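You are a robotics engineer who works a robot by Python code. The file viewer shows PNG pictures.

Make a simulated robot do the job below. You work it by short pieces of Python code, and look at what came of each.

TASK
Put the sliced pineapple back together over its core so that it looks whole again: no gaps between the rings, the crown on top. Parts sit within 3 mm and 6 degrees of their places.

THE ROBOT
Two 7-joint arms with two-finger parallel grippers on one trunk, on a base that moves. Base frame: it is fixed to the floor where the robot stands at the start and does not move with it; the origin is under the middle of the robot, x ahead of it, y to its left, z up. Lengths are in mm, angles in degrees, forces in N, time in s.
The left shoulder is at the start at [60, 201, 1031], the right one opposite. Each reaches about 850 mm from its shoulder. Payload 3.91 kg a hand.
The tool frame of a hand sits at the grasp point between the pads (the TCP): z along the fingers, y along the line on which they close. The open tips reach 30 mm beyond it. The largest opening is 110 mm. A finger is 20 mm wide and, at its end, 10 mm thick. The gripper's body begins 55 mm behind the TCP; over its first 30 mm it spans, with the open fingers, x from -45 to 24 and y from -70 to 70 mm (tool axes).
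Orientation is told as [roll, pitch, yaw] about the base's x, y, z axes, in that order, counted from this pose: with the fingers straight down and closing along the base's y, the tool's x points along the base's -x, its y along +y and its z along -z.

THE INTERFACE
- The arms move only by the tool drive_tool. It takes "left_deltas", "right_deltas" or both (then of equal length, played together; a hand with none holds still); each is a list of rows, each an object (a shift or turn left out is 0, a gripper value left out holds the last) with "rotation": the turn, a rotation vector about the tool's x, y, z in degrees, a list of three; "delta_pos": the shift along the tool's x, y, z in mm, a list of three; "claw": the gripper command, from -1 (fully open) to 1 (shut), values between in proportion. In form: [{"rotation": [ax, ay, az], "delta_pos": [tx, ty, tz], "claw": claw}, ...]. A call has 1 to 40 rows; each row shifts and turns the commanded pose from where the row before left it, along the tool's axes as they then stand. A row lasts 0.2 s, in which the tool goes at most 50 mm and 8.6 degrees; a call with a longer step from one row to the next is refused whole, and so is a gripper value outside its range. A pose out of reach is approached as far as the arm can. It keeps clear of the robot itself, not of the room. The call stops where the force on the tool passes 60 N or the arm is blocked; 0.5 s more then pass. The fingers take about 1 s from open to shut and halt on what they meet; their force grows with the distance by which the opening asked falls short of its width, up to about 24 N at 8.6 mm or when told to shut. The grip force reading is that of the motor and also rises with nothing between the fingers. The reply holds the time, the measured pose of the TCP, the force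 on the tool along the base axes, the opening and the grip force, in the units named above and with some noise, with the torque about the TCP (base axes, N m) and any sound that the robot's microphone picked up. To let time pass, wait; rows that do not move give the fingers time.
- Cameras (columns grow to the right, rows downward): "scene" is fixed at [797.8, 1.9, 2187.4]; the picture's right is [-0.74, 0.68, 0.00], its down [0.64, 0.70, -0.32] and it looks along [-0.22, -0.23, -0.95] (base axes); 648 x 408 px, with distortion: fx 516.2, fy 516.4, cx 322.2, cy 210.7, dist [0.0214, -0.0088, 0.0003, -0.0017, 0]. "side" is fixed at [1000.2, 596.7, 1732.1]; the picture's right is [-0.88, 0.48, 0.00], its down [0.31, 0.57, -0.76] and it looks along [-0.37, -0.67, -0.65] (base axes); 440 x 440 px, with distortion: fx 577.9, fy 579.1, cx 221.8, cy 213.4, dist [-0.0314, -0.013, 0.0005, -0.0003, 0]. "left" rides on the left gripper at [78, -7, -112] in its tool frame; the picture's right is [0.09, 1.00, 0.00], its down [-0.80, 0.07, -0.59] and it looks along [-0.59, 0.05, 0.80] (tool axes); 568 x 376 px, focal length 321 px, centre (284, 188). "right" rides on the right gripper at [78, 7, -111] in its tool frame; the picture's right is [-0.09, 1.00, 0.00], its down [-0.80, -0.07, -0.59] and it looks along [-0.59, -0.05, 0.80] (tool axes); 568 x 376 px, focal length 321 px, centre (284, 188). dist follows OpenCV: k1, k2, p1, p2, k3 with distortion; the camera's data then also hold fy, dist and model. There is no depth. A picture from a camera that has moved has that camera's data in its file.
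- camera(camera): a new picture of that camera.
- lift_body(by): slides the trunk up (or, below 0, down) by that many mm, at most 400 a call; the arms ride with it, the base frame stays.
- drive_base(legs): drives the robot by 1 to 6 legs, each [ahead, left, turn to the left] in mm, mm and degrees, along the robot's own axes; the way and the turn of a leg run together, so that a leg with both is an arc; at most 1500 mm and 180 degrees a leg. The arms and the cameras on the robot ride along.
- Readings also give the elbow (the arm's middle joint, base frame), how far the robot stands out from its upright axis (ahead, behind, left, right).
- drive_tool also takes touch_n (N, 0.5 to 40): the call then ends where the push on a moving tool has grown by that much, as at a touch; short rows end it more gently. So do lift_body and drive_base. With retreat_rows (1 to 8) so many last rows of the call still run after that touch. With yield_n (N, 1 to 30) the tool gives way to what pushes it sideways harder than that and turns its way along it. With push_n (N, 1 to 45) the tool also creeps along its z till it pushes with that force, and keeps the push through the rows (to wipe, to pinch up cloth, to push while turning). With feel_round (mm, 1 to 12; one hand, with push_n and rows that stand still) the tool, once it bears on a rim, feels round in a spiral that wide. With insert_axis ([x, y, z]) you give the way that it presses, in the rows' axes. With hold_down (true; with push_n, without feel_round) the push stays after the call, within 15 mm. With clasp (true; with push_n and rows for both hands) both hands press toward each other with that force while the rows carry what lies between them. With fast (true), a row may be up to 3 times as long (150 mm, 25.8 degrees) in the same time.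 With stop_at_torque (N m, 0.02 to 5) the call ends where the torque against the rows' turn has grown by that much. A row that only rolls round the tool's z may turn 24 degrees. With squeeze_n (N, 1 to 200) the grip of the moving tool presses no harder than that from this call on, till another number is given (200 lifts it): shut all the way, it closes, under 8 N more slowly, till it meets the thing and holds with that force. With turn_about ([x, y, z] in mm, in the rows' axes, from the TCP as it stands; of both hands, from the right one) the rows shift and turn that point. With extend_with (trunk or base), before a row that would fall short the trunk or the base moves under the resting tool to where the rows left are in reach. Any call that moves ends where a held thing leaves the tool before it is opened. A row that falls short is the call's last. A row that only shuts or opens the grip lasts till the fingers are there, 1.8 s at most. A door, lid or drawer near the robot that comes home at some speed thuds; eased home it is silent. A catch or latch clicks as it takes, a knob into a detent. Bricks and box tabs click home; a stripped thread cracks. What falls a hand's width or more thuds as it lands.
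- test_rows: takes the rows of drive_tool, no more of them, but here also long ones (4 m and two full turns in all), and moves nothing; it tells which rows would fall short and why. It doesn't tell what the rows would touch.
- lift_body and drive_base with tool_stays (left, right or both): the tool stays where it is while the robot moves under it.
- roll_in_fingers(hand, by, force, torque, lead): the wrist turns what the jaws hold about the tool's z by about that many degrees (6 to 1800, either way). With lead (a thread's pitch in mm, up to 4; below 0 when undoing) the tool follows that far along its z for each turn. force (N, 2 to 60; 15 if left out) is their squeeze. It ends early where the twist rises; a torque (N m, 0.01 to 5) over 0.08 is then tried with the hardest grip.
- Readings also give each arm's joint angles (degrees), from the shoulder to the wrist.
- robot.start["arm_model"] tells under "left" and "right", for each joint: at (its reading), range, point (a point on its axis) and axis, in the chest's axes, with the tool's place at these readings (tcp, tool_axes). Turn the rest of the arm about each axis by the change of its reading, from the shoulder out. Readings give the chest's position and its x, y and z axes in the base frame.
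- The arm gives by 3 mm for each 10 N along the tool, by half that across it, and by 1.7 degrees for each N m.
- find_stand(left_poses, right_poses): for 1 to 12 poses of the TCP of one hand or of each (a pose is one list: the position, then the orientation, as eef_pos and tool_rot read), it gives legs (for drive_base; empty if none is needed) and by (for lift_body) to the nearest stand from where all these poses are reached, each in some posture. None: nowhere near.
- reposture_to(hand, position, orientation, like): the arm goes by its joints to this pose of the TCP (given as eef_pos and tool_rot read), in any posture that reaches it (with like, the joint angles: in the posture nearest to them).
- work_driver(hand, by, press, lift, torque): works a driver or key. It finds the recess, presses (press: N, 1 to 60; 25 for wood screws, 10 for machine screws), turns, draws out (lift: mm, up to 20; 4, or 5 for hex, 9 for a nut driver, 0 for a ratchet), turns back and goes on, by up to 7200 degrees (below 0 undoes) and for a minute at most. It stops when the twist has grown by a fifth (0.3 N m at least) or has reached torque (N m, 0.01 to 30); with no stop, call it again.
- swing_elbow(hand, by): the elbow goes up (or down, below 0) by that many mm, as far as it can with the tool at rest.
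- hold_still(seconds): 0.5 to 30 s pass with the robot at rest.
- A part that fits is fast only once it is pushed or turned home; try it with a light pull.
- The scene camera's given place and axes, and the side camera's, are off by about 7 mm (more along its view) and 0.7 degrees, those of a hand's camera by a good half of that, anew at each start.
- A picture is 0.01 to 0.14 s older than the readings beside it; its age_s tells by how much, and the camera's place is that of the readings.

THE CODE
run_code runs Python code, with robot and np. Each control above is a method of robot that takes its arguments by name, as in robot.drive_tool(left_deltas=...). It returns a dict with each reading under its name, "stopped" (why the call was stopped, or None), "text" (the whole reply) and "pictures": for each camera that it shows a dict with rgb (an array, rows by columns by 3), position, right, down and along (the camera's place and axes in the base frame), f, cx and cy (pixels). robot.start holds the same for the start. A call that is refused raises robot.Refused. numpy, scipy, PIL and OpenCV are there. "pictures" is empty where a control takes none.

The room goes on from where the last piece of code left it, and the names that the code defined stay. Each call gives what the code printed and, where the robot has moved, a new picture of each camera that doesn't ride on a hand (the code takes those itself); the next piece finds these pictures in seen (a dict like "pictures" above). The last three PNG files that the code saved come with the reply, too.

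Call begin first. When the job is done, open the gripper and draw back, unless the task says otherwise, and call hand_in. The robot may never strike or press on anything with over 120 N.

Request:
begin()

```text
The code runs in /workdir/runs/start0.
time_s: 0.0
left_eef_pos: [376.3, -27.0, 1098.8]
left_tool_rot: [0.1, 0.1, 0.1]
left_wrist_force: [0.1, 0.1, -0.1]
left_wrist_torque: [0.02, 0.01, 0.02]
left_gripper_width: 110.2
left_gripper_force: 0.0
left_joint angles: [-47.1, 26.9, -4.1, 86.3, -12.8, 81.0, 46.8]
left_elbow: [164.1, 199.8, 1351.9]
right_eef_pos: [209.5, -558.2, 1071.2]
right_tool_rot: [0.0, 0.1, 0.0]
right_wrist_force: [-0.1, -0.5, 0.1]
right_wrist_torque: [0.02, 0.01, -0.01]
right_gripper_width: 110.0
right_gripper_force: 0.0
right_joint angles: [47.5, -3.8, -11.0, 90.7, -11.4, 76.0, -57.4]
right_elbow: [43.5, -300.4, 1351.6]
trunk travel left (down, up): [-475.0, 115.0]
robot x, y, heading: [-1.6, -0.9, 0.3]
stands out: [429.0, 287.0, 298.0, 628.0]
chest position: [0.7, -1.8, 1031.4]
chest axes: [[1.0, 0.0, -0.001], [0.0, 1.0, 0.0011], [0.001, -0.0011, 1.0]]
at 0 s; pictures: scene, side
```

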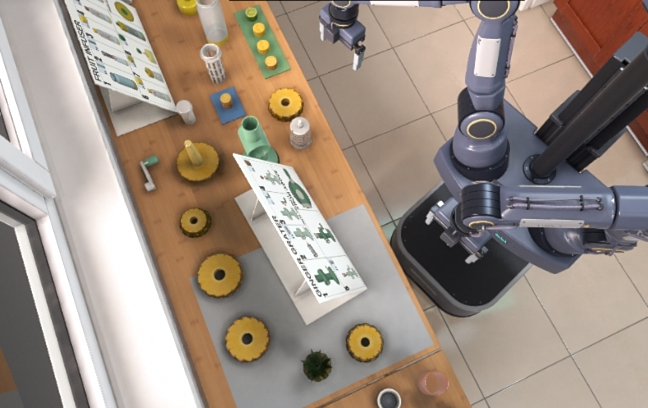

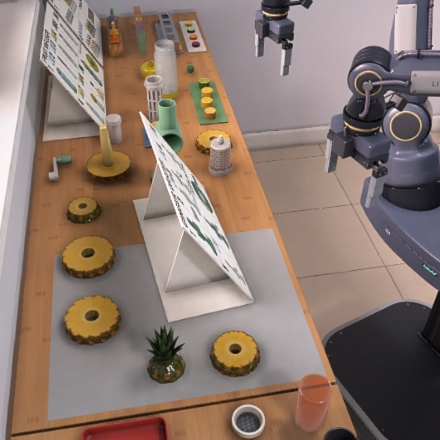

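```python
from PIL import Image
import cv2, json
print(robot.start.keys())
for k,p in robot.start['pictures'].items():
    print(k,{a:b for a,b in p.items() if a!='rgb'})
    im=Image.fromarray(p['rgb']); im.resize((im.width*3,im.height*3),Image.LANCZOS).save(f'{k}_big.png')
print(robot.start['arm_model'])
print(robot.start['text'])
```

```text
dict_keys(['stopped', 'text', 'time_s', 'left_eef_pos', 'left_tool_rot', 'left_wrist_force', 'left_wrist_torque', 'left_gripper_width', 'left_gripper_force', 'left_joint angles', 'left_elbow', 'right_eef_pos', 'right_tool_rot', 'right_wrist_force', 'right_wrist_torque', 'right_gripper_width', 'right_gripper_force', 'right_joint angles', 'right_elbow', 'trunk travel left (down, up)', 'robot x, y, heading', 'stands out', 'chest position', 'chest axes', 'pictures', 'arm_model'])
scene {'position': array([7.9780e+02, 1.9000e+00, 2.1874e+03]), 'right': array([-0.7361,  0.6769,  0.    ]), 'down': array([ 0.6417,  0.6979, -0.3181]), 'along': array([-0.2153, -0.2342, -0.948 ]), 'f': 516.2, 'cx': 322.2, 'cy': 210.7, 'fy': 516.4, 'dist': array([ 0.0214, -0.0088,  0.0003, -0.0017,  0.    ]), 'model': 'radial', 'age_s': 0.018}
right {'position': array([ 130.2, -550.8, 1182.7]), 'right': array([8.89e-02, 9.96e-01, 3.00e-04]), 'down': array([ 0.8022, -0.0717,  0.5928]), 'along': array([ 0.5905, -0.0524, -0.8053]), 'f': 320.7, 'cx': 284.0, 'cy': 188.0, 'age_s': 0.017}
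left {'position': array([ 298.8,  -34.3, 1208.3]), 'right': array([-0.0872,  0.9962,  0.0028]), 'down': array([0.8012, 0.0685, 0.5944]), 'along': array([ 0.592 ,  0.0541, -0.8041]), 'f': 320.7, 'cx': 284.0, 'cy': 188.0, 'age_s': 0.041}
side {'position': array([1000.2,  596.7, 1732.1]), 'right': array([-0.8759,  0.4824,  0.    ]), 'down': array([ 0.3123,  0.567 , -0.7622]), 'along': array([-0.3677, -0.6676, -0.6474]), 'f': 577.9, 'cx': 221.8, 'cy': 213.4, 'fy': 579.1, 'dist': array([-0.0314, -0.013 ,  0.0005, -0.0003,  0.    ]), 'model': 'radial', 'age_s': 0.017}
{'left': {'at': [-47.06, 26.92, -4.07, 86.31, -12.8, 81.03, 46.78], 'range': [[-129.0, 129.0], [-84.0, 118.0], [-147.0, 147.0], [2.0, 152.0], [-164.0, 164.0], [-115.0, 115.0], [-172.0, 172.0]], 'point': [[59.1, 147.2, -151.1], [59.0, 202.6, 0.1], [90.1, 202.1, 96.5], [162.9, 201.1, 321.7], [230.4, 129.2, 306.3], [374.0, -23.6, 273.5], [374.1, -23.7, 203.5]], 'axis': [[-0.0009, 0.344, 0.939], [0.7323, 0.6397, -0.2336], [-0.3075, 0.0045, -0.9516], [0.6872, 0.6927, -0.2188], [-0.6766, 0.72, 0.1544], [0.7288, 0.6848, 0.0001], [-0.0012, 0.0011, 1.0]], 'slides': [False, False, False, False, False, False, False], 'tcp': [374.2, -23.8, 68.5], 'tool_axes': [[-1.0, 0.0001, -0.0012], [0.0001, 1.0, -0.0011], [0.0012, -0.0011, -1.0]]}, 'right': {'at': [47.49, -3.81, -10.96, 90.71, -11.41, 75.99, -57.43], 'range': [[-129.0, 129.0], [-84.0, 118.0], [-147.0, 147.0], [2.0, 152.0], [-164.0, 164.0], [-115.0, 115.0], [-172.0, 172.0]], 'point': [[59.1, -145.2, -150.7], [59.0, -200.2, 0.5], [54.3, -230.2, 97.3], [43.5, -300.0, 323.1], [95.6, -381.6, 299.1], [206.5, -555.2, 248.0], [206.5, -555.3, 178.0]], 'axis': [[0.0009, 0.3418, -0.9398], [0.737, 0.635, 0.2317], [-0.0459, -0.295, 0.9544], [0.8517, 0.4877, 0.1917], [0.5225, -0.818, -0.2407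], [0.8427, 0.5384, -0.0003], [0.0005, -0.0014, -1.0]], 'slides': [False, False, False, False, False, False, False], 'tcp': [206.6, -555.5, 43.0], 'tool_axes': [[-1.0, -0.0001, -0.0005], [-0.0001, 1.0, -0.0014], [0.0005, -0.0014, -1.0]]}}
time_s: 0.0
left_eef_pos: [376.3, -27.0, 1098.8]
left_tool_rot: [0.1, 0.1, 0.1]
left_wrist_force: [0.1, 0.1, -0.1]
left_wrist_torque: [0.02, 0.01, 0.02]
left_gripper_width: 110.2
left_gripper_force: 0.0
left_joint angles: [-47.1, 26.9, -4.1, 86.3, -12.8, 81.0, 46.8]
left_elbow: [164.1, 199.8, 1351.9]
right_eef_pos: [209.5, -558.2, 1071.2]
right_tool_rot: [0.0, 0.1, 0.0]
right_wrist_force: [-0.1, -0.5, 0.1]
right_wrist_torque: [0.02, 0.01, -0.01]
right_gripper_width: 110.0
right_gripper_force: 0.0
right_joint angles: [47.5, -3.8, -11.0, 90.7, -11.4, 76.0, -57.4]
right_elbow: [43.5, -300.4, 1351.6]
trunk travel left (down, up): [-475.0, 115.0]
robot x, y, heading: [-1.6, -0.9, 0.3]
stands out: [429.0, 287.0, 298.0, 628.0]
chest position: [0.7, -1.8, 1031.4]
chest axes: [[1.0, 0.0, -0.001], [0.0, 1.0, 0.0011], [0.001, -0.0011, 1.0]]
at 0 s; pictures: right_big.png, left_big.png, side_big.png
```

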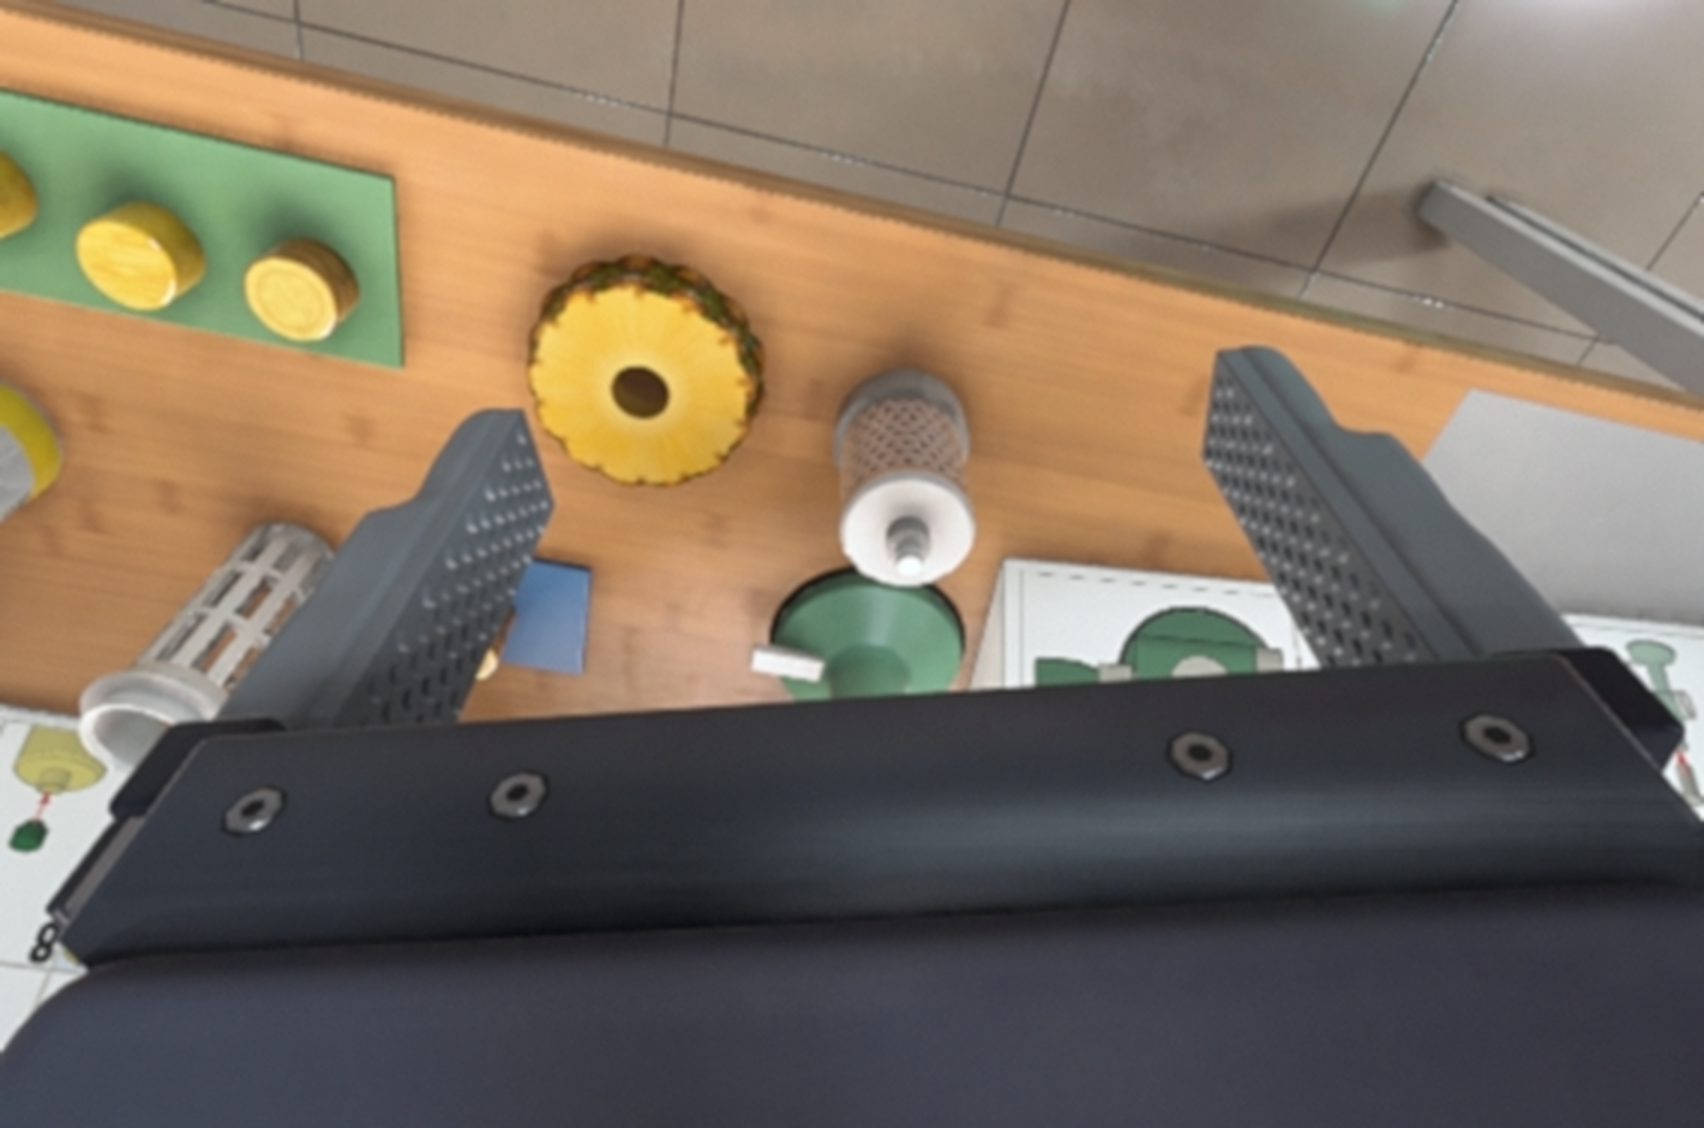

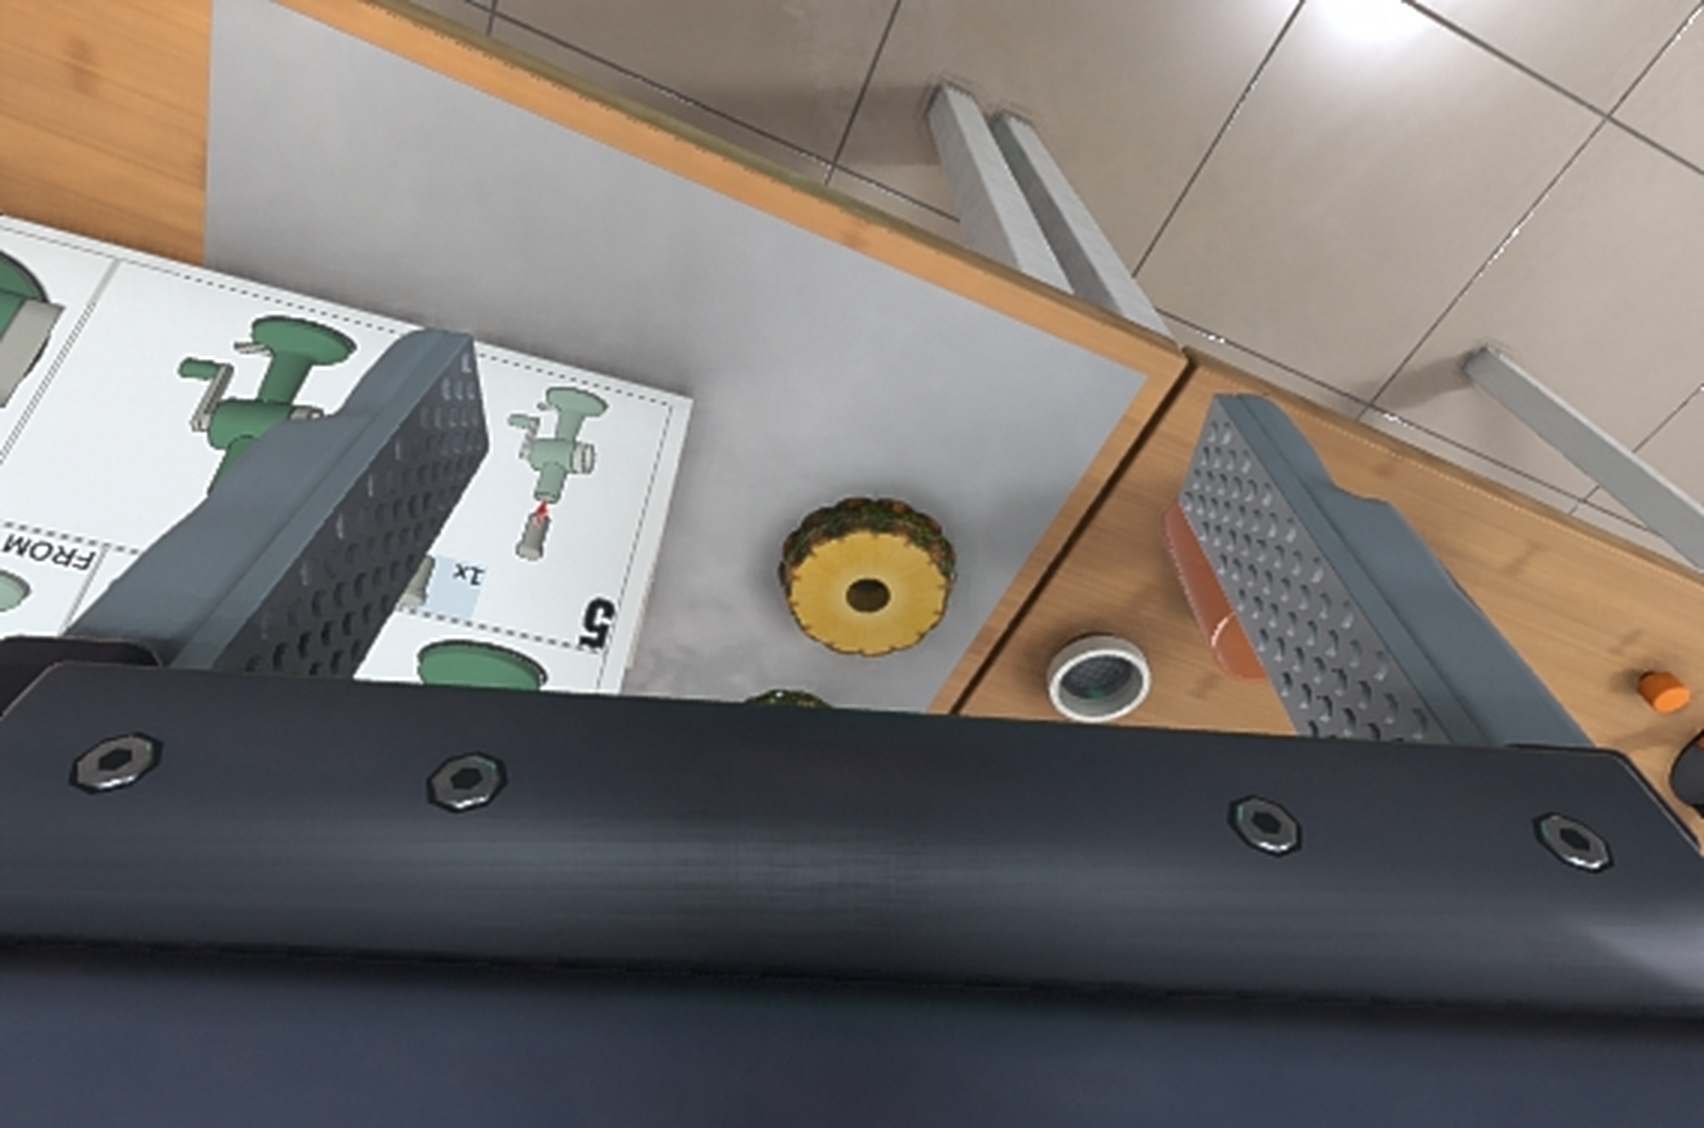

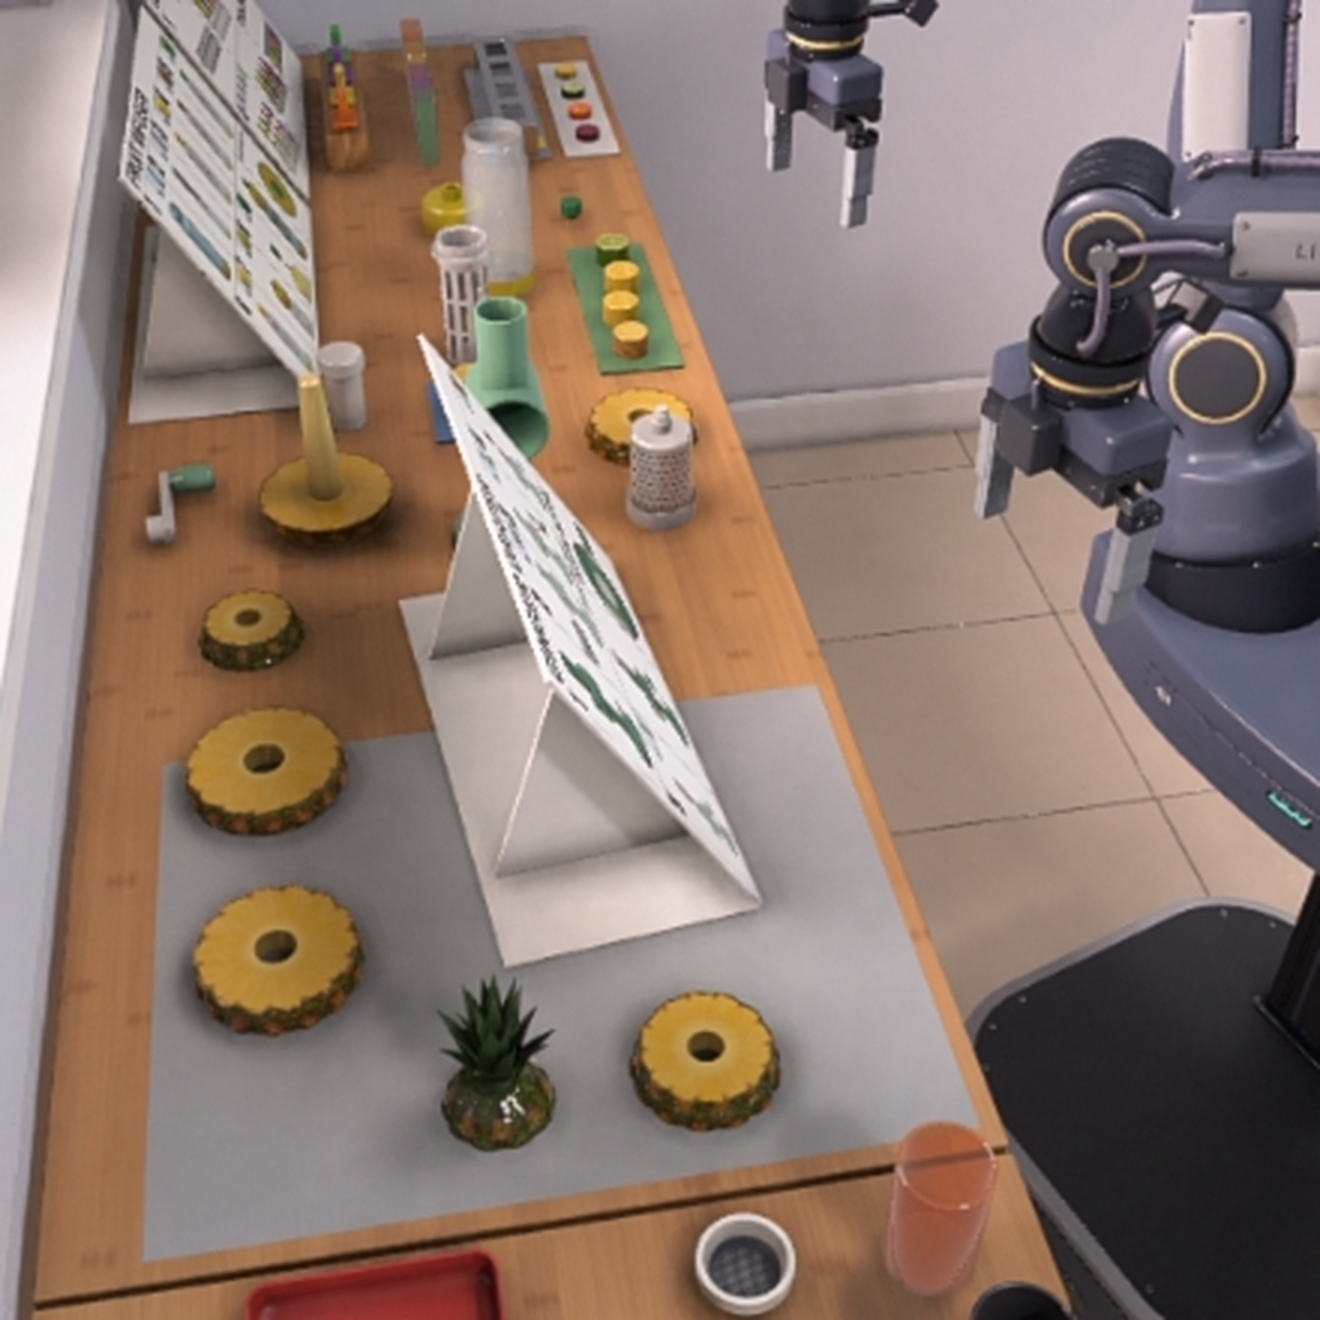

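View /workdir/runs/start0/scene_big.png

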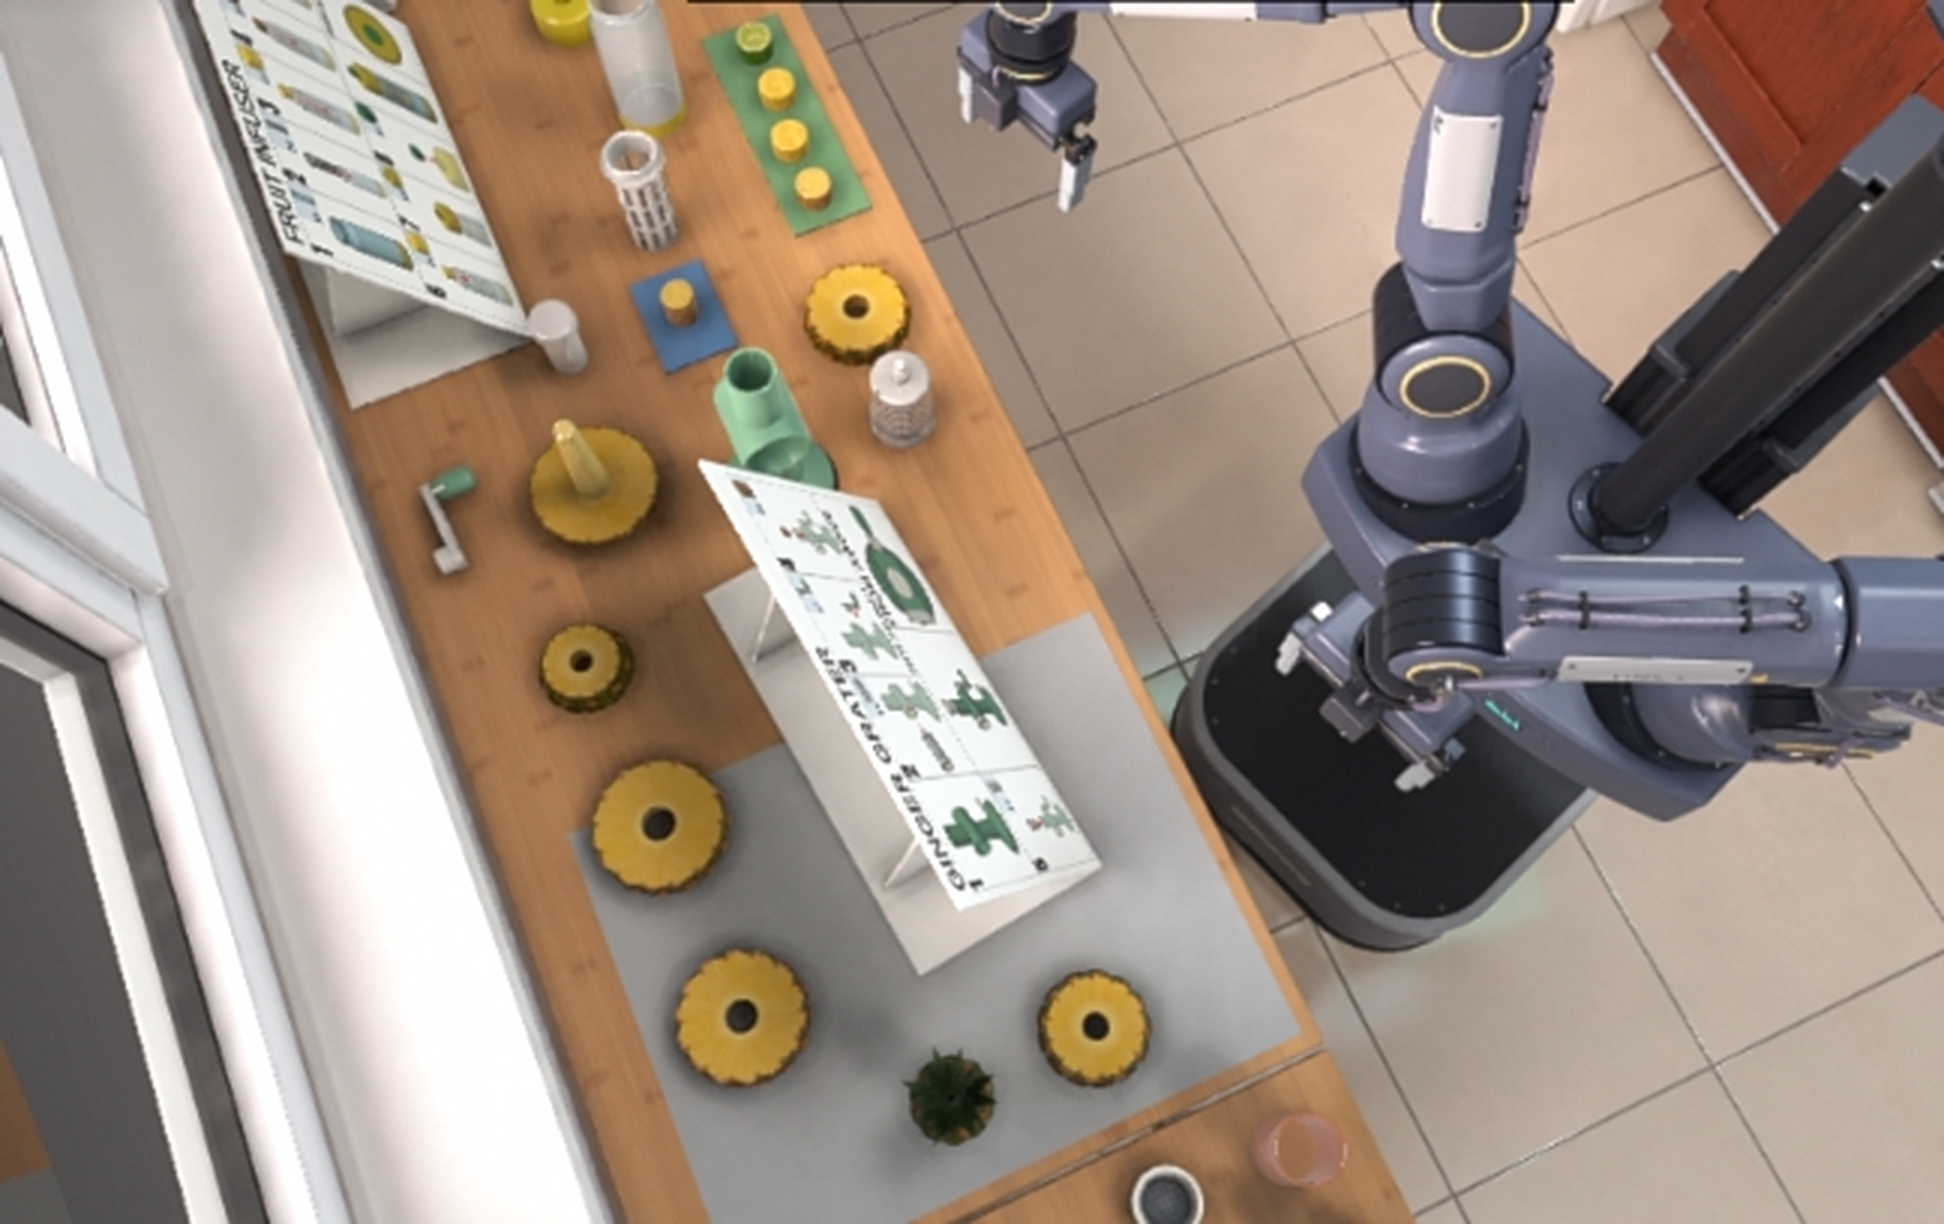

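```python
from scipy.spatial.transform import Rotation as Rot
np.set_printoptions(precision=1,suppress=True,linewidth=160)
def camK(p): return np.array([[p['f'],0,p['cx']],[0,p.get('fy',p['f']),p['cy']],[0,0,1.]])
def camR(p): return np.array([p['right'],p['down'],p['along']],float)
def ray(p,uv):
    uv=np.array(uv,float).reshape(-1,1,2)
    d=p.get('dist',None)
    n=cv2.undistortPoints(uv,camK(p),None if d is None else np.array(d,float)).reshape(-1,2)
    v=np.c_[n,np.ones(len(n))]@camR(p)
    v/=np.linalg.norm(v,axis=1,keepdims=True)
    return v if len(v)>1 else v[0]
def proj(p,X):
    X=np.array(X,float).reshape(-1,3)
    c=(X-p['position'])@camR(p).T
    d=p.get('dist',None)
    uv,_=cv2.projectPoints(c,np.zeros(3),np.zeros(3),camK(p),np.zeros(5) if d is None else np.array(d,float))
    uv=uv.reshape(-1,2)
    return uv if len(uv)>1 else uv[0]
def onz(p,uv,z):
    v=ray(p,uv); o=np.array(p['position'],float)
    if v.ndim==1: return o+v*(z-o[2])/v[2]
    return o+v*((z-o[2])/v[:,2])[:,None]
def tri(obs):
    A=np.zeros((3,3));b=np.zeros(3)
    for p,uv in obs:
        v=ray(p,uv);M=np.eye(3)-np.outer(v,v);A+=M;b+=M@p['position']
    X=np.linalg.solve(A,b)
    err=[np.linalg.norm(np.cross(ray(p,uv),X-p['position'])) for p,uv in obs]
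    return X,np.array(err)
P0=robot.start['pictures']
def b3(u,v): return ((u+.5)/3-.5,(v+.5)/3-.5)
pts={'A':((658,823),(263,758)),'B':((741,1016),(275,946)),'C':((1095,1026),(705,1046)),'E':((581,661),(249,617)),'D':((856,306),(641,412)),
'coretop':((564,428),(310,380)),'corebase':((592,484),(325,488)),'signTL':((700,461),(418,336)),'signTR':((959,909),(551,686)),'signBR':((1102,866),(760,903)),'signback':((921,974),(505,966)),
'matc':((1091,613),(817,686)),'matc2':((572,833),(163,764)),'signback2':((705,594),(400,601)),'greentop':((749,368),(500,309)),'drumtop':((900,365),(662,411)),'crownTop':((948,1090),(492,985)),'whitetop':((553,321),(341,353)),'sign2':((284,251),(118,180))}
for k,(a,b) in pts.items():
    X,e=tri([(P0['scene'],b3(*a)),(P0['side'],b3(*b))]);print(k,X,e)
print(tri([(P0['scene'],b3(856,306)),(P0['right'],b3(640,391))]))
print(tri([(P0['scene'],b3(1095,1026)),(P0['left'],b3(866,594))]))
```

```text
A [ 810.5 -397.9  795.8] [1.4 1.4]
B [ 864.4 -215.8  795. ] [1.7 1.7]
C [643.4  -0.2 793.5] [0.8 0.8]
E [ 766.  -566.1  797.7] [2. 2.]
D [ 330.6 -671.9  806.8] [0.7 0.7]
coretop [ 645.1 -698.7  923. ] [0.9 0.9]
corebase [ 647.9 -695.6  810.2] [1.5 1.5]
signTL [ 596.8 -538.9 1035.4] [0.3 0.3]
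signTR [ 683.5 -128.7 1026.4] [2.2 2.2]
signBR [539.8 -98.1 779.3] [0.5 0.5]
signback [ 724.9 -138.3  774.8] [0.5 0.5]
matc [ 374.5 -281.5  773.6] [0.5 0.5]
matc2 [ 876.3 -450.5  775.5] [0.4 0.4]
signback2 [ 636.9 -547.3  778. ] [0.7 0.7]
greentop [ 505.5 -589.8 1008.9] [0.5 0.5]
drumtop [ 368.  -559.5  883.1] [0.1 0.1]
crownTop [773.1 -43.5 887.1] [3.4 3.4]
whitetop [ 574.8 -830.3  860.9] [1.2 1.2]
sign2 [ 731.  -925.6 1037.6] [0.7 0.7]
(array([ 321.4, -674.7,  780.8]), array([9.4, 9.4]))
(array([641.4,   2. , 770.6]), array([2.5, 2.5]))
at 0 s; pictures: none, as the robot has not moved
```

```python
for uv in [(945,95),(1005,125),(1480,360)]: print('leg',onz(P0['left'],b3(*uv),0))
print('leg',onz(P0['right'],b3(1430,200),0))
e1=onz(P0['scene'],b3(805,5),775);e2=onz(P0['scene'],b3(1322,1045),775);print(e1,e2,np.degrees(np.arctan2(*(e2-e1)[:2])))
print('back',onz(P0['scene'],b3(345,425),775),onz(P0['scene'],b3(620,1220),775))
print('chest corner',tri([(P0['scene'],b3(1305,480)),(P0['side'],b3(1085,590))]))
print('chest led',tri([(P0['scene'],b3(1502,716)),(P0['side'],b3(1290,808))]))
print('crank',tri([(P0['scene'],b3(448,560)),(P0['side'],b3(160,527))]))
print('basecorner',tri([(P0['scene'],b3(1205,700)),(P0['side'],b3(985,1040))]))
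for uv in [(0,1,),]: pass
```

```text
leg [511.1  93.7   0. ]
leg [536.8 168.1   0. ]
leg [772.9 861.6   0. ]
leg [520.  106.1   0. ]
[  112.2 -1009.5   775. ] [506.  146.6 775. ] 18.80873698299751
back [ 787.2 -931.2  775. ] [1050.2 -159.6  775. ]
chest corner (array([ 143.5, -229.7,  822.5]), array([0.5, 0.5]))
chest led (array([189.7,  53.1, 838.7]), array([0.3, 0.3]))
crank (array([ 795.9, -733.8,  794.2]), array([2.8, 2.8]))
basecorner (array([ 198.5, -194.8,  281.8]), array([4.3, 4.3]))
at 0 s; pictures: none, as the robot has not moved
```

```python
R0=np.diag([-1.,1,-1])
S={'last':robot.start}
def upd(r):
    if 'left_eef_pos' in r: S['last']=r
    return r
def rot2R(rpy): return Rot.from_euler('xyz',rpy,degrees=True).as_matrix()@R0
def R2rot(R): return Rot.from_matrix(R@R0.T).as_euler('xyz',degrees=True)
def pose(h,r=None):
    r=r or S['last']; return np.array(r[h+'_eef_pos'],float),rot2R(r[h+'_tool_rot'])
def brief(r=None,hs=('left','right')):
    r=r or S['last']
    print('t',r['time_s'],'stopped',r['stopped'],'base',r['robot x, y, heading'],'chest',r['chest position'])
    for h in hs: print(' ',h,r[h+'_eef_pos'],r[h+'_tool_rot'],'F',r[h+'_wrist_force'],'T',r[h+'_wrist_torque'],'w',r[h+'_gripper_width'],'g',r[h+'_gripper_force'],'elb',r[h+'_elbow'],'q',r[h+'_joint angles'])
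r=upd(robot.lift_body(by=115));print(r['text'])
r=upd(robot.drive_base(legs=[[0,0,-18.8],[120,-250,0]]));print(r['text'])
```

```text
time_s: 2.0
left_eef_pos: [377.4, -26.4, 1212.1]
left_tool_rot: [0.2, 0.2, 0.1]
left_wrist_force: [-0.8, -0.5, 0.3]
left_wrist_torque: [0.0, 0.0, -0.01]
left_gripper_width: 110.2
left_gripper_force: 0.1
left_joint angles: [-47.1, 27.0, -4.2, 86.3, -12.8, 81.1, 46.7]
left_elbow: [165.5, 197.6, 1467.2]
right_eef_pos: [207.5, -558.9, 1187.2]
right_tool_rot: [0.1, 0.2, 0.0]
right_wrist_force: [-0.6, -0.4, 0.3]
right_wrist_torque: [0.04, -0.03, 0.05]
right_gripper_width: 110.0
right_gripper_force: 0.0
right_joint angles: [47.0, -3.8, -11.5, 90.6, -11.5, 76.1, -57.4]
right_elbow: [45.3, -302.8, 1469.0]
trunk travel left (down, up): [-590.0, 0.0]
robot x, y, heading: [-1.6, -0.9, 0.3]
stands out: [430.0, 287.0, 298.0, 628.0]
chest position: [0.3, -1.4, 1144.1]
chest axes: [[1.0, 0.0, -0.0011], [0.0, 1.0, 0.0012], [0.0011, -0.0012, 1.0]]
time_s: 5.3
left_eef_pos: [380.4, -419.0, 1212.2]
left_tool_rot: [0.1, 0.2, -18.7]
left_wrist_force: [0.0, 0.6, 0.1]
left_wrist_torque: [-0.01, -0.01, -0.02]
left_gripper_width: 110.2
left_gripper_force: 0.1
left_joint angles: [-47.1, 27.1, -4.2, 86.1, -12.8, 81.3, 46.7]
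left_elbow: [251.6, -137.8, 1464.6]
right_eef_pos: [50.8, -867.9, 1186.8]
right_tool_rot: [0.3, 0.2, -18.8]
right_wrist_force: [0.2, 0.2, 0.1]
right_wrist_torque: [0.0, -0.01, 0.02]
right_gripper_width: 110.0
right_gripper_force: 0.0
right_joint angles: [46.9, -3.7, -11.5, 90.5, -11.5, 76.3, -57.4]
right_elbow: [-21.9, -571.7, 1469.2]
trunk travel left (down, up): [-589.0, 1.0]
robot x, y, heading: [30.0, -272.1, -18.8]
stands out: [430.0, 287.0, 297.0, 629.0]
chest position: [34.8, -273.6, 1143.5]
chest axes: [[0.9465, -0.3227, -0.0012], [0.3227, 0.9465, 0.0016], [0.0007, -0.0019, 1.0]]
at 5 s; pictures: scene, side
```

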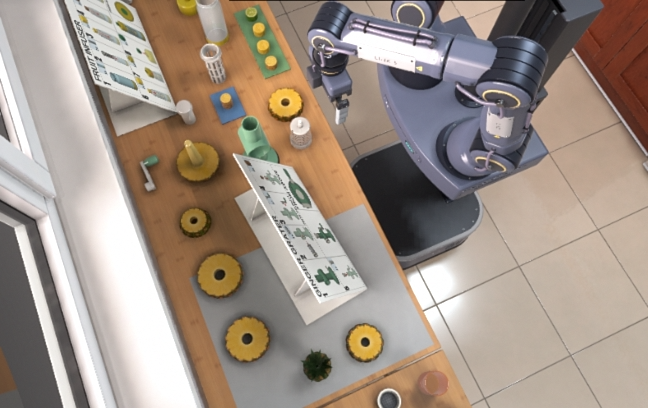

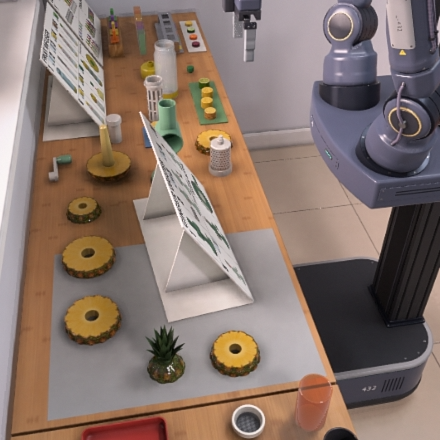

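```python
r=upd(robot.drive_base(legs=[[170,0,0]]));brief()
TH=-18.8
RT=Rot.from_euler('z',TH,degrees=True).as_matrix()
def T2B(p): return RT@np.array(p,float)
def B2T(p): return np.array(p,float)@RT
def Rt(yaw=0,pitch=0,roll=0): return rot2R([roll,pitch,yaw+TH])
from scipy.spatial.transform import Slerp
def plan(p0,Ra,p1,Rb,n):
    rv=Rot.from_matrix(Ra.T@Rb).as_rotvec()
    return [(p0+(p1-p0)*s,Ra@Rot.from_rotvec(rv*s).as_matrix()) for s in n]
def torows(p,R,way,claw=None):
    rows=[]
    for q,Q in way:
        row={'delta_pos':[float(x) for x in R.T@(q-p)],'rotation':[float(x) for x in np.degrees(Rot.from_matrix(R.T@Q).as_rotvec())]}
        if claw is not None: row['claw']=float(claw)
        rows.append(row);p,R=q,Q
    return rows
def nsteps(p,R,q,Q,step,rstep):
    return max(1,int(np.ceil(max(np.linalg.norm(q-p)/step,np.degrees(Rot.from_matrix(R.T@Q).magnitude())/rstep))))
def mkrows(h,q,Q=None,step=30,rstep=6,claw=None,n=None):
    p,R=pose(h); Q=R if Q is None else Q; q=np.array(q,float)
    n=n or nsteps(p,R,q,Q,step,rstep)
    return torows(p,R,plan(p,R,q,Q,np.arange(1,n+1)/n),claw)
def test(h,q,Q=None):
    r=robot.test_rows(**{h+'_deltas':mkrows(h,q,Q,step=45,rstep=8)});print(r['text'])
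def move(h,q,Q=None,step=30,rstep=6,claw=None,show=True,**kw):
    rows=mkrows(h,q,Q,step,rstep,claw)
    for i in range(0,len(rows),40):
        r=upd(robot.drive_tool(**{h+'_deltas':rows[i:i+40]},**kw))
        if r['stopped']: break
    if show: rep(h)
    return r
def rep(h):
    r=S['last'];p,R=pose(h)
    e=R2rot(R);e[2]-=TH
    print(h,'t',r['time_s'],'stop',r['stopped'],'posT',B2T(p),'rotT',e,'F_T',B2T(r[h+'_wrist_force']),'Tq',r[h+'_wrist_torque'],'w',r[h+'_gripper_width'],'g',r[h+'_gripper_force'],'elbT',B2T(r[h+'_elbow']),'q',r[h+'_joint angles'],'chz',r['chest position'][2])
    for l in r['text'].split('\n'):
        if any(w in l.lower() for w in ['sound','heard','thud','click','short']): print('  !!',l)
PIC={}
def snap(c,name,sc=2,save=True):
    r=robot.camera(camera=c);p=r['pictures'][c];PIC[name]=p
    upd(r)
    p['hand']=c
    if c in('left','right'): p['pose']=pose(c)
    if save:
        im=Image.fromarray(p['rgb']); im.resize((im.width*sc,im.height*sc),Image.LANCZOS).save(f'{name}.png')
    return p
print(robot.camera(camera='left').keys())
print(B2T(pose('left')[0]),B2T(pose('right')[0]))
test('left',T2B([760,-100,1130]),Rt(0,20))
test('left',T2B([760,-100,1130]),Rt(0,-20))
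test('left',T2B([890,-116,1000]),Rt(0,0))
```

```text
t 7.1 stopped None base [193.6, -324.8, -18.7] chest [191.7, -327.6, 1146.1]
  left [541.3, -472.9, 1213.7] [0.2, 0.2, -18.7] F [-0.5, -0.4, 0.4] T [-0.02, -0.01, 0.01] w 110.2 g 0.1 elb [411.9, -190.7, 1467.4] q [-47.1, 27.1, -4.2, 86.0, -12.7, 81.3, 46.7]
  right [210.4, -921.8, 1186.9] [0.1, 0.2, -18.7] F [0.6, -0.1, 0.1] T [-0.03, -0.02, 0.01] w 110.0 g 0.0 elb [136.0, -624.5, 1467.5] q [46.9, -3.8, -11.4, 90.5, -11.5, 76.3, -57.3]
dict_keys(['stopped', 'text', 'taken', 'pictures'])
[ 664.8 -273.2 1213.7] [ 496.2 -804.8 1186.9]
every row is in reach
every row is in reach
every row is in reach
at 7 s; pictures: scene, side
```

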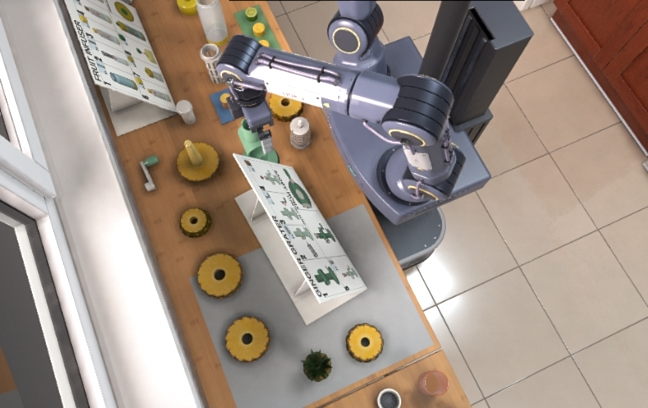

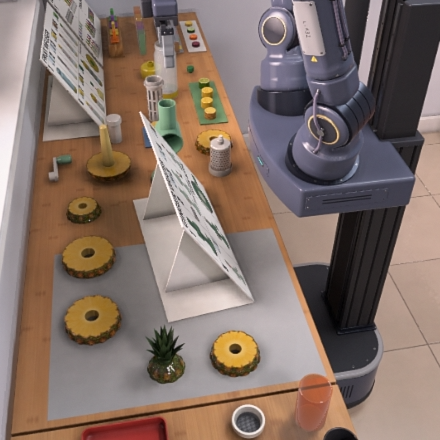

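```python
move('left',T2B([880,-200,1150]),Rt(0,0))
snap('left','L1')
move('left',T2B([880,-20,1150]),Rt(0,0))
snap('left','L2')
```

```text
left t 9.8 stop None posT [ 877.2 -200.5 1148.3] rotT [ 0.1 -0.1  0.1] F_T [-0.1 -0.1  0.2] Tq [0.01, -0.01, -0.02] w 110.2 g 0.1 elbT [ 587.8  -79.4 1379.2] q [-25.3, 52.2, -7.2, 49.7, -13.0, 85.5, 22.3] chz 1146.2
left t 11.7 stop None posT [ 880.3  -17.2 1151.7] rotT [0.  0.  0.1] F_T [ 0.8 -0.8  0.1] Tq [0.04, -0.02, 0.02] w 110.2 g 0.0 elbT [ 569.6    5.2 1393.2] q [-9.4, 42.0, -9.1, 56.0, -13.9, 83.4, 4.2] chz 1145.6
at 12 s; pictures: scene, side, L1.png, L2.png
```

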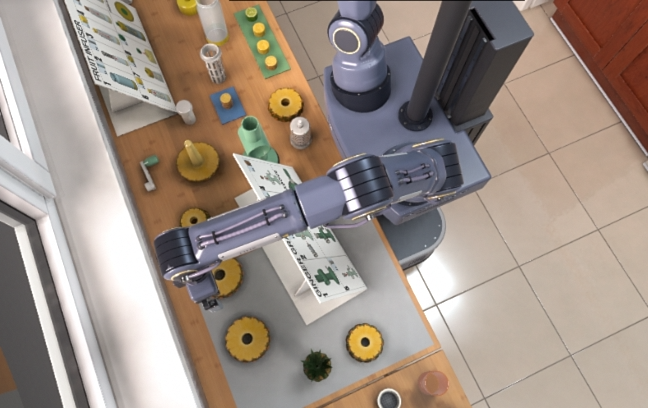

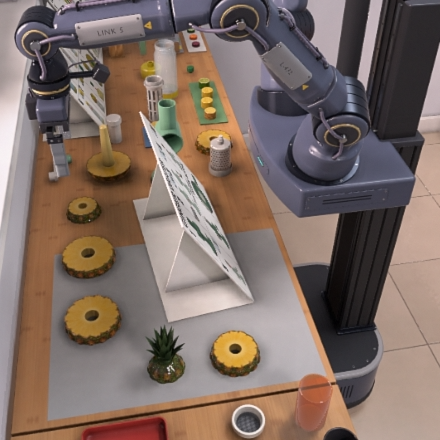

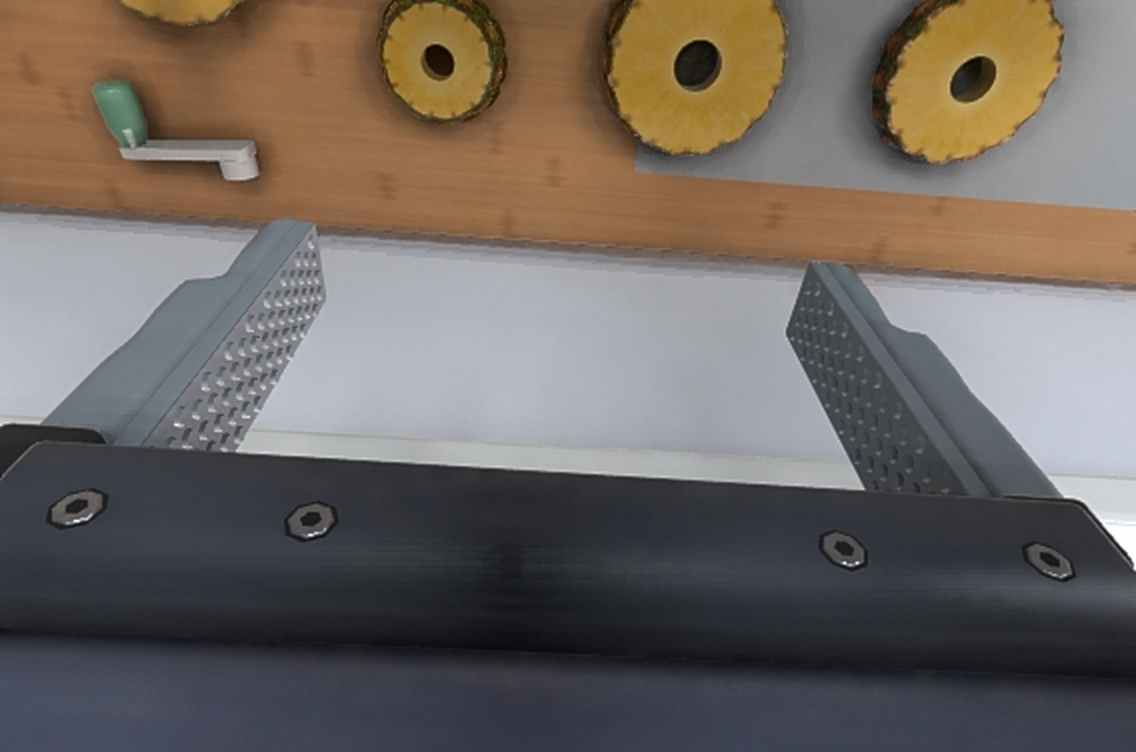

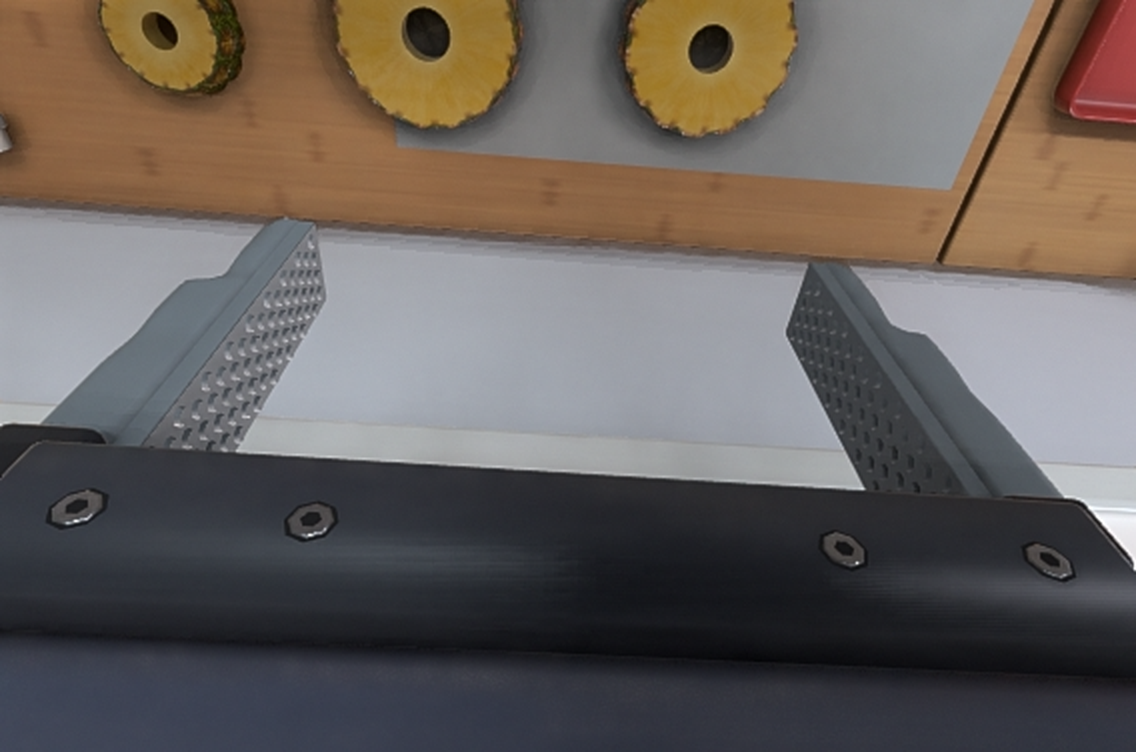

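```python
L=[]
for i in range(8):
    r=upd(robot.hold_still(seconds=0.5));L.append(r['left_eef_pos']+r['left_tool_rot']+r['right_eef_pos']+r['robot x, y, heading'])
L=np.array(L);print(L);print(np.round(L.std(0),2).tolist())
for i in range(4):
    p=robot.camera(camera='left')['pictures']['left'];print(p['position'],p['along'].tolist())
move('left',T2B([820,-200,1130]),Rt(0,15))
snap('left','L3')
move('left',T2B([820,-20,1130]),Rt(0,15))
snap('left','L4')
move('left',T2B([780,-380,1130]),Rt(0,10))
snap('left','L5')
```

```text
[[ 827.7 -300.4 1151.7    0.1    0.   -18.7  209.8 -921.5 1185.4  193.5 -324.7  -18.7]
 [ 827.6 -300.  1152.2    0.1    0.   -18.7  209.8 -921.5 1185.4  193.5 -324.7  -18.7]
 [ 827.6 -300.  1152.2    0.1    0.   -18.7  209.8 -921.5 1185.4  193.5 -324.7  -18.7]
 [ 827.6 -300.  1152.2    0.1    0.   -18.7  209.8 -921.5 1185.4  193.5 -324.7  -18.7]
 [ 827.6 -300.  1152.2    0.1    0.   -18.7  209.8 -921.5 1185.4  193.5 -324.7  -18.7]
 [ 827.6 -300.  1152.2    0.1    0.   -18.7  209.8 -921.5 1185.4  193.5 -324.7  -18.7]
 [ 827.6 -300.  1152.2    0.1    0.   -18.7  209.8 -921.5 1185.4  193.5 -324.7  -18.7]
 [ 827.6 -300.  1152.2    0.1    0.   -18.7  209.8 -921.5 1185.4  193.5 -324.7  -18.7]]
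[0.03, 0.13, 0.17, 0.0, 0.0, 0.0, 0.0, 0.0, 0.0, 0.0, 0.0, 0.0]
[ 752.1 -283.3 1262.2] [0.5773, -0.1438, -0.8038]
[ 752.1 -283.3 1262.2] [0.5773, -0.1438, -0.8038]
[ 752.1 -283.3 1262.2] [0.5773, -0.1438, -0.8038]
[ 752.1 -283.3 1262.2] [0.5773, -0.1438, -0.8038]
left t 17.6 stop None posT [ 818.3 -200.9 1130.6] rotT [-0.1 14.7 -0. ] F_T [-0.3  0.9 -0.5] Tq [0.01, -0.01, 0.01] w 110.2 g 0.0 elbT [ 588.6  -76.8 1380.3] q [-24.3, 51.7, -5.8, 55.4, -8.5, 94.1, 23.4] chz 1145.2
left t 19.4 stop None posT [ 822.8  -20.3 1129.2] rotT [ 0.  15.3 -0.1] F_T [ 0.2 -0.2  0.2] Tq [0.01, 0.01, -0.02] w 110.2 g 0.0 elbT [ 573.2    8.  1392.2] q [-9.0, 42.3, -9.3, 61.0, -12.7, 93.2, 4.9] chz 1143.8
left t 22.6 stop None posT [ 781.6 -379.3 1130.4] rotT [-0.2 10.1  0. ] F_T [0.2 0.8 0.1] Tq [0.01, -0.01, -0.01] w 110.2 g 0.0 elbT [ 579.2 -176.2 1354.4] q [-39.8, 63.5, -3.0, 43.0, -6.3, 93.8, 40.3] chz 1145.3
at 23 s; pictures: scene, side, L3.png, L4.png, L5.png
```

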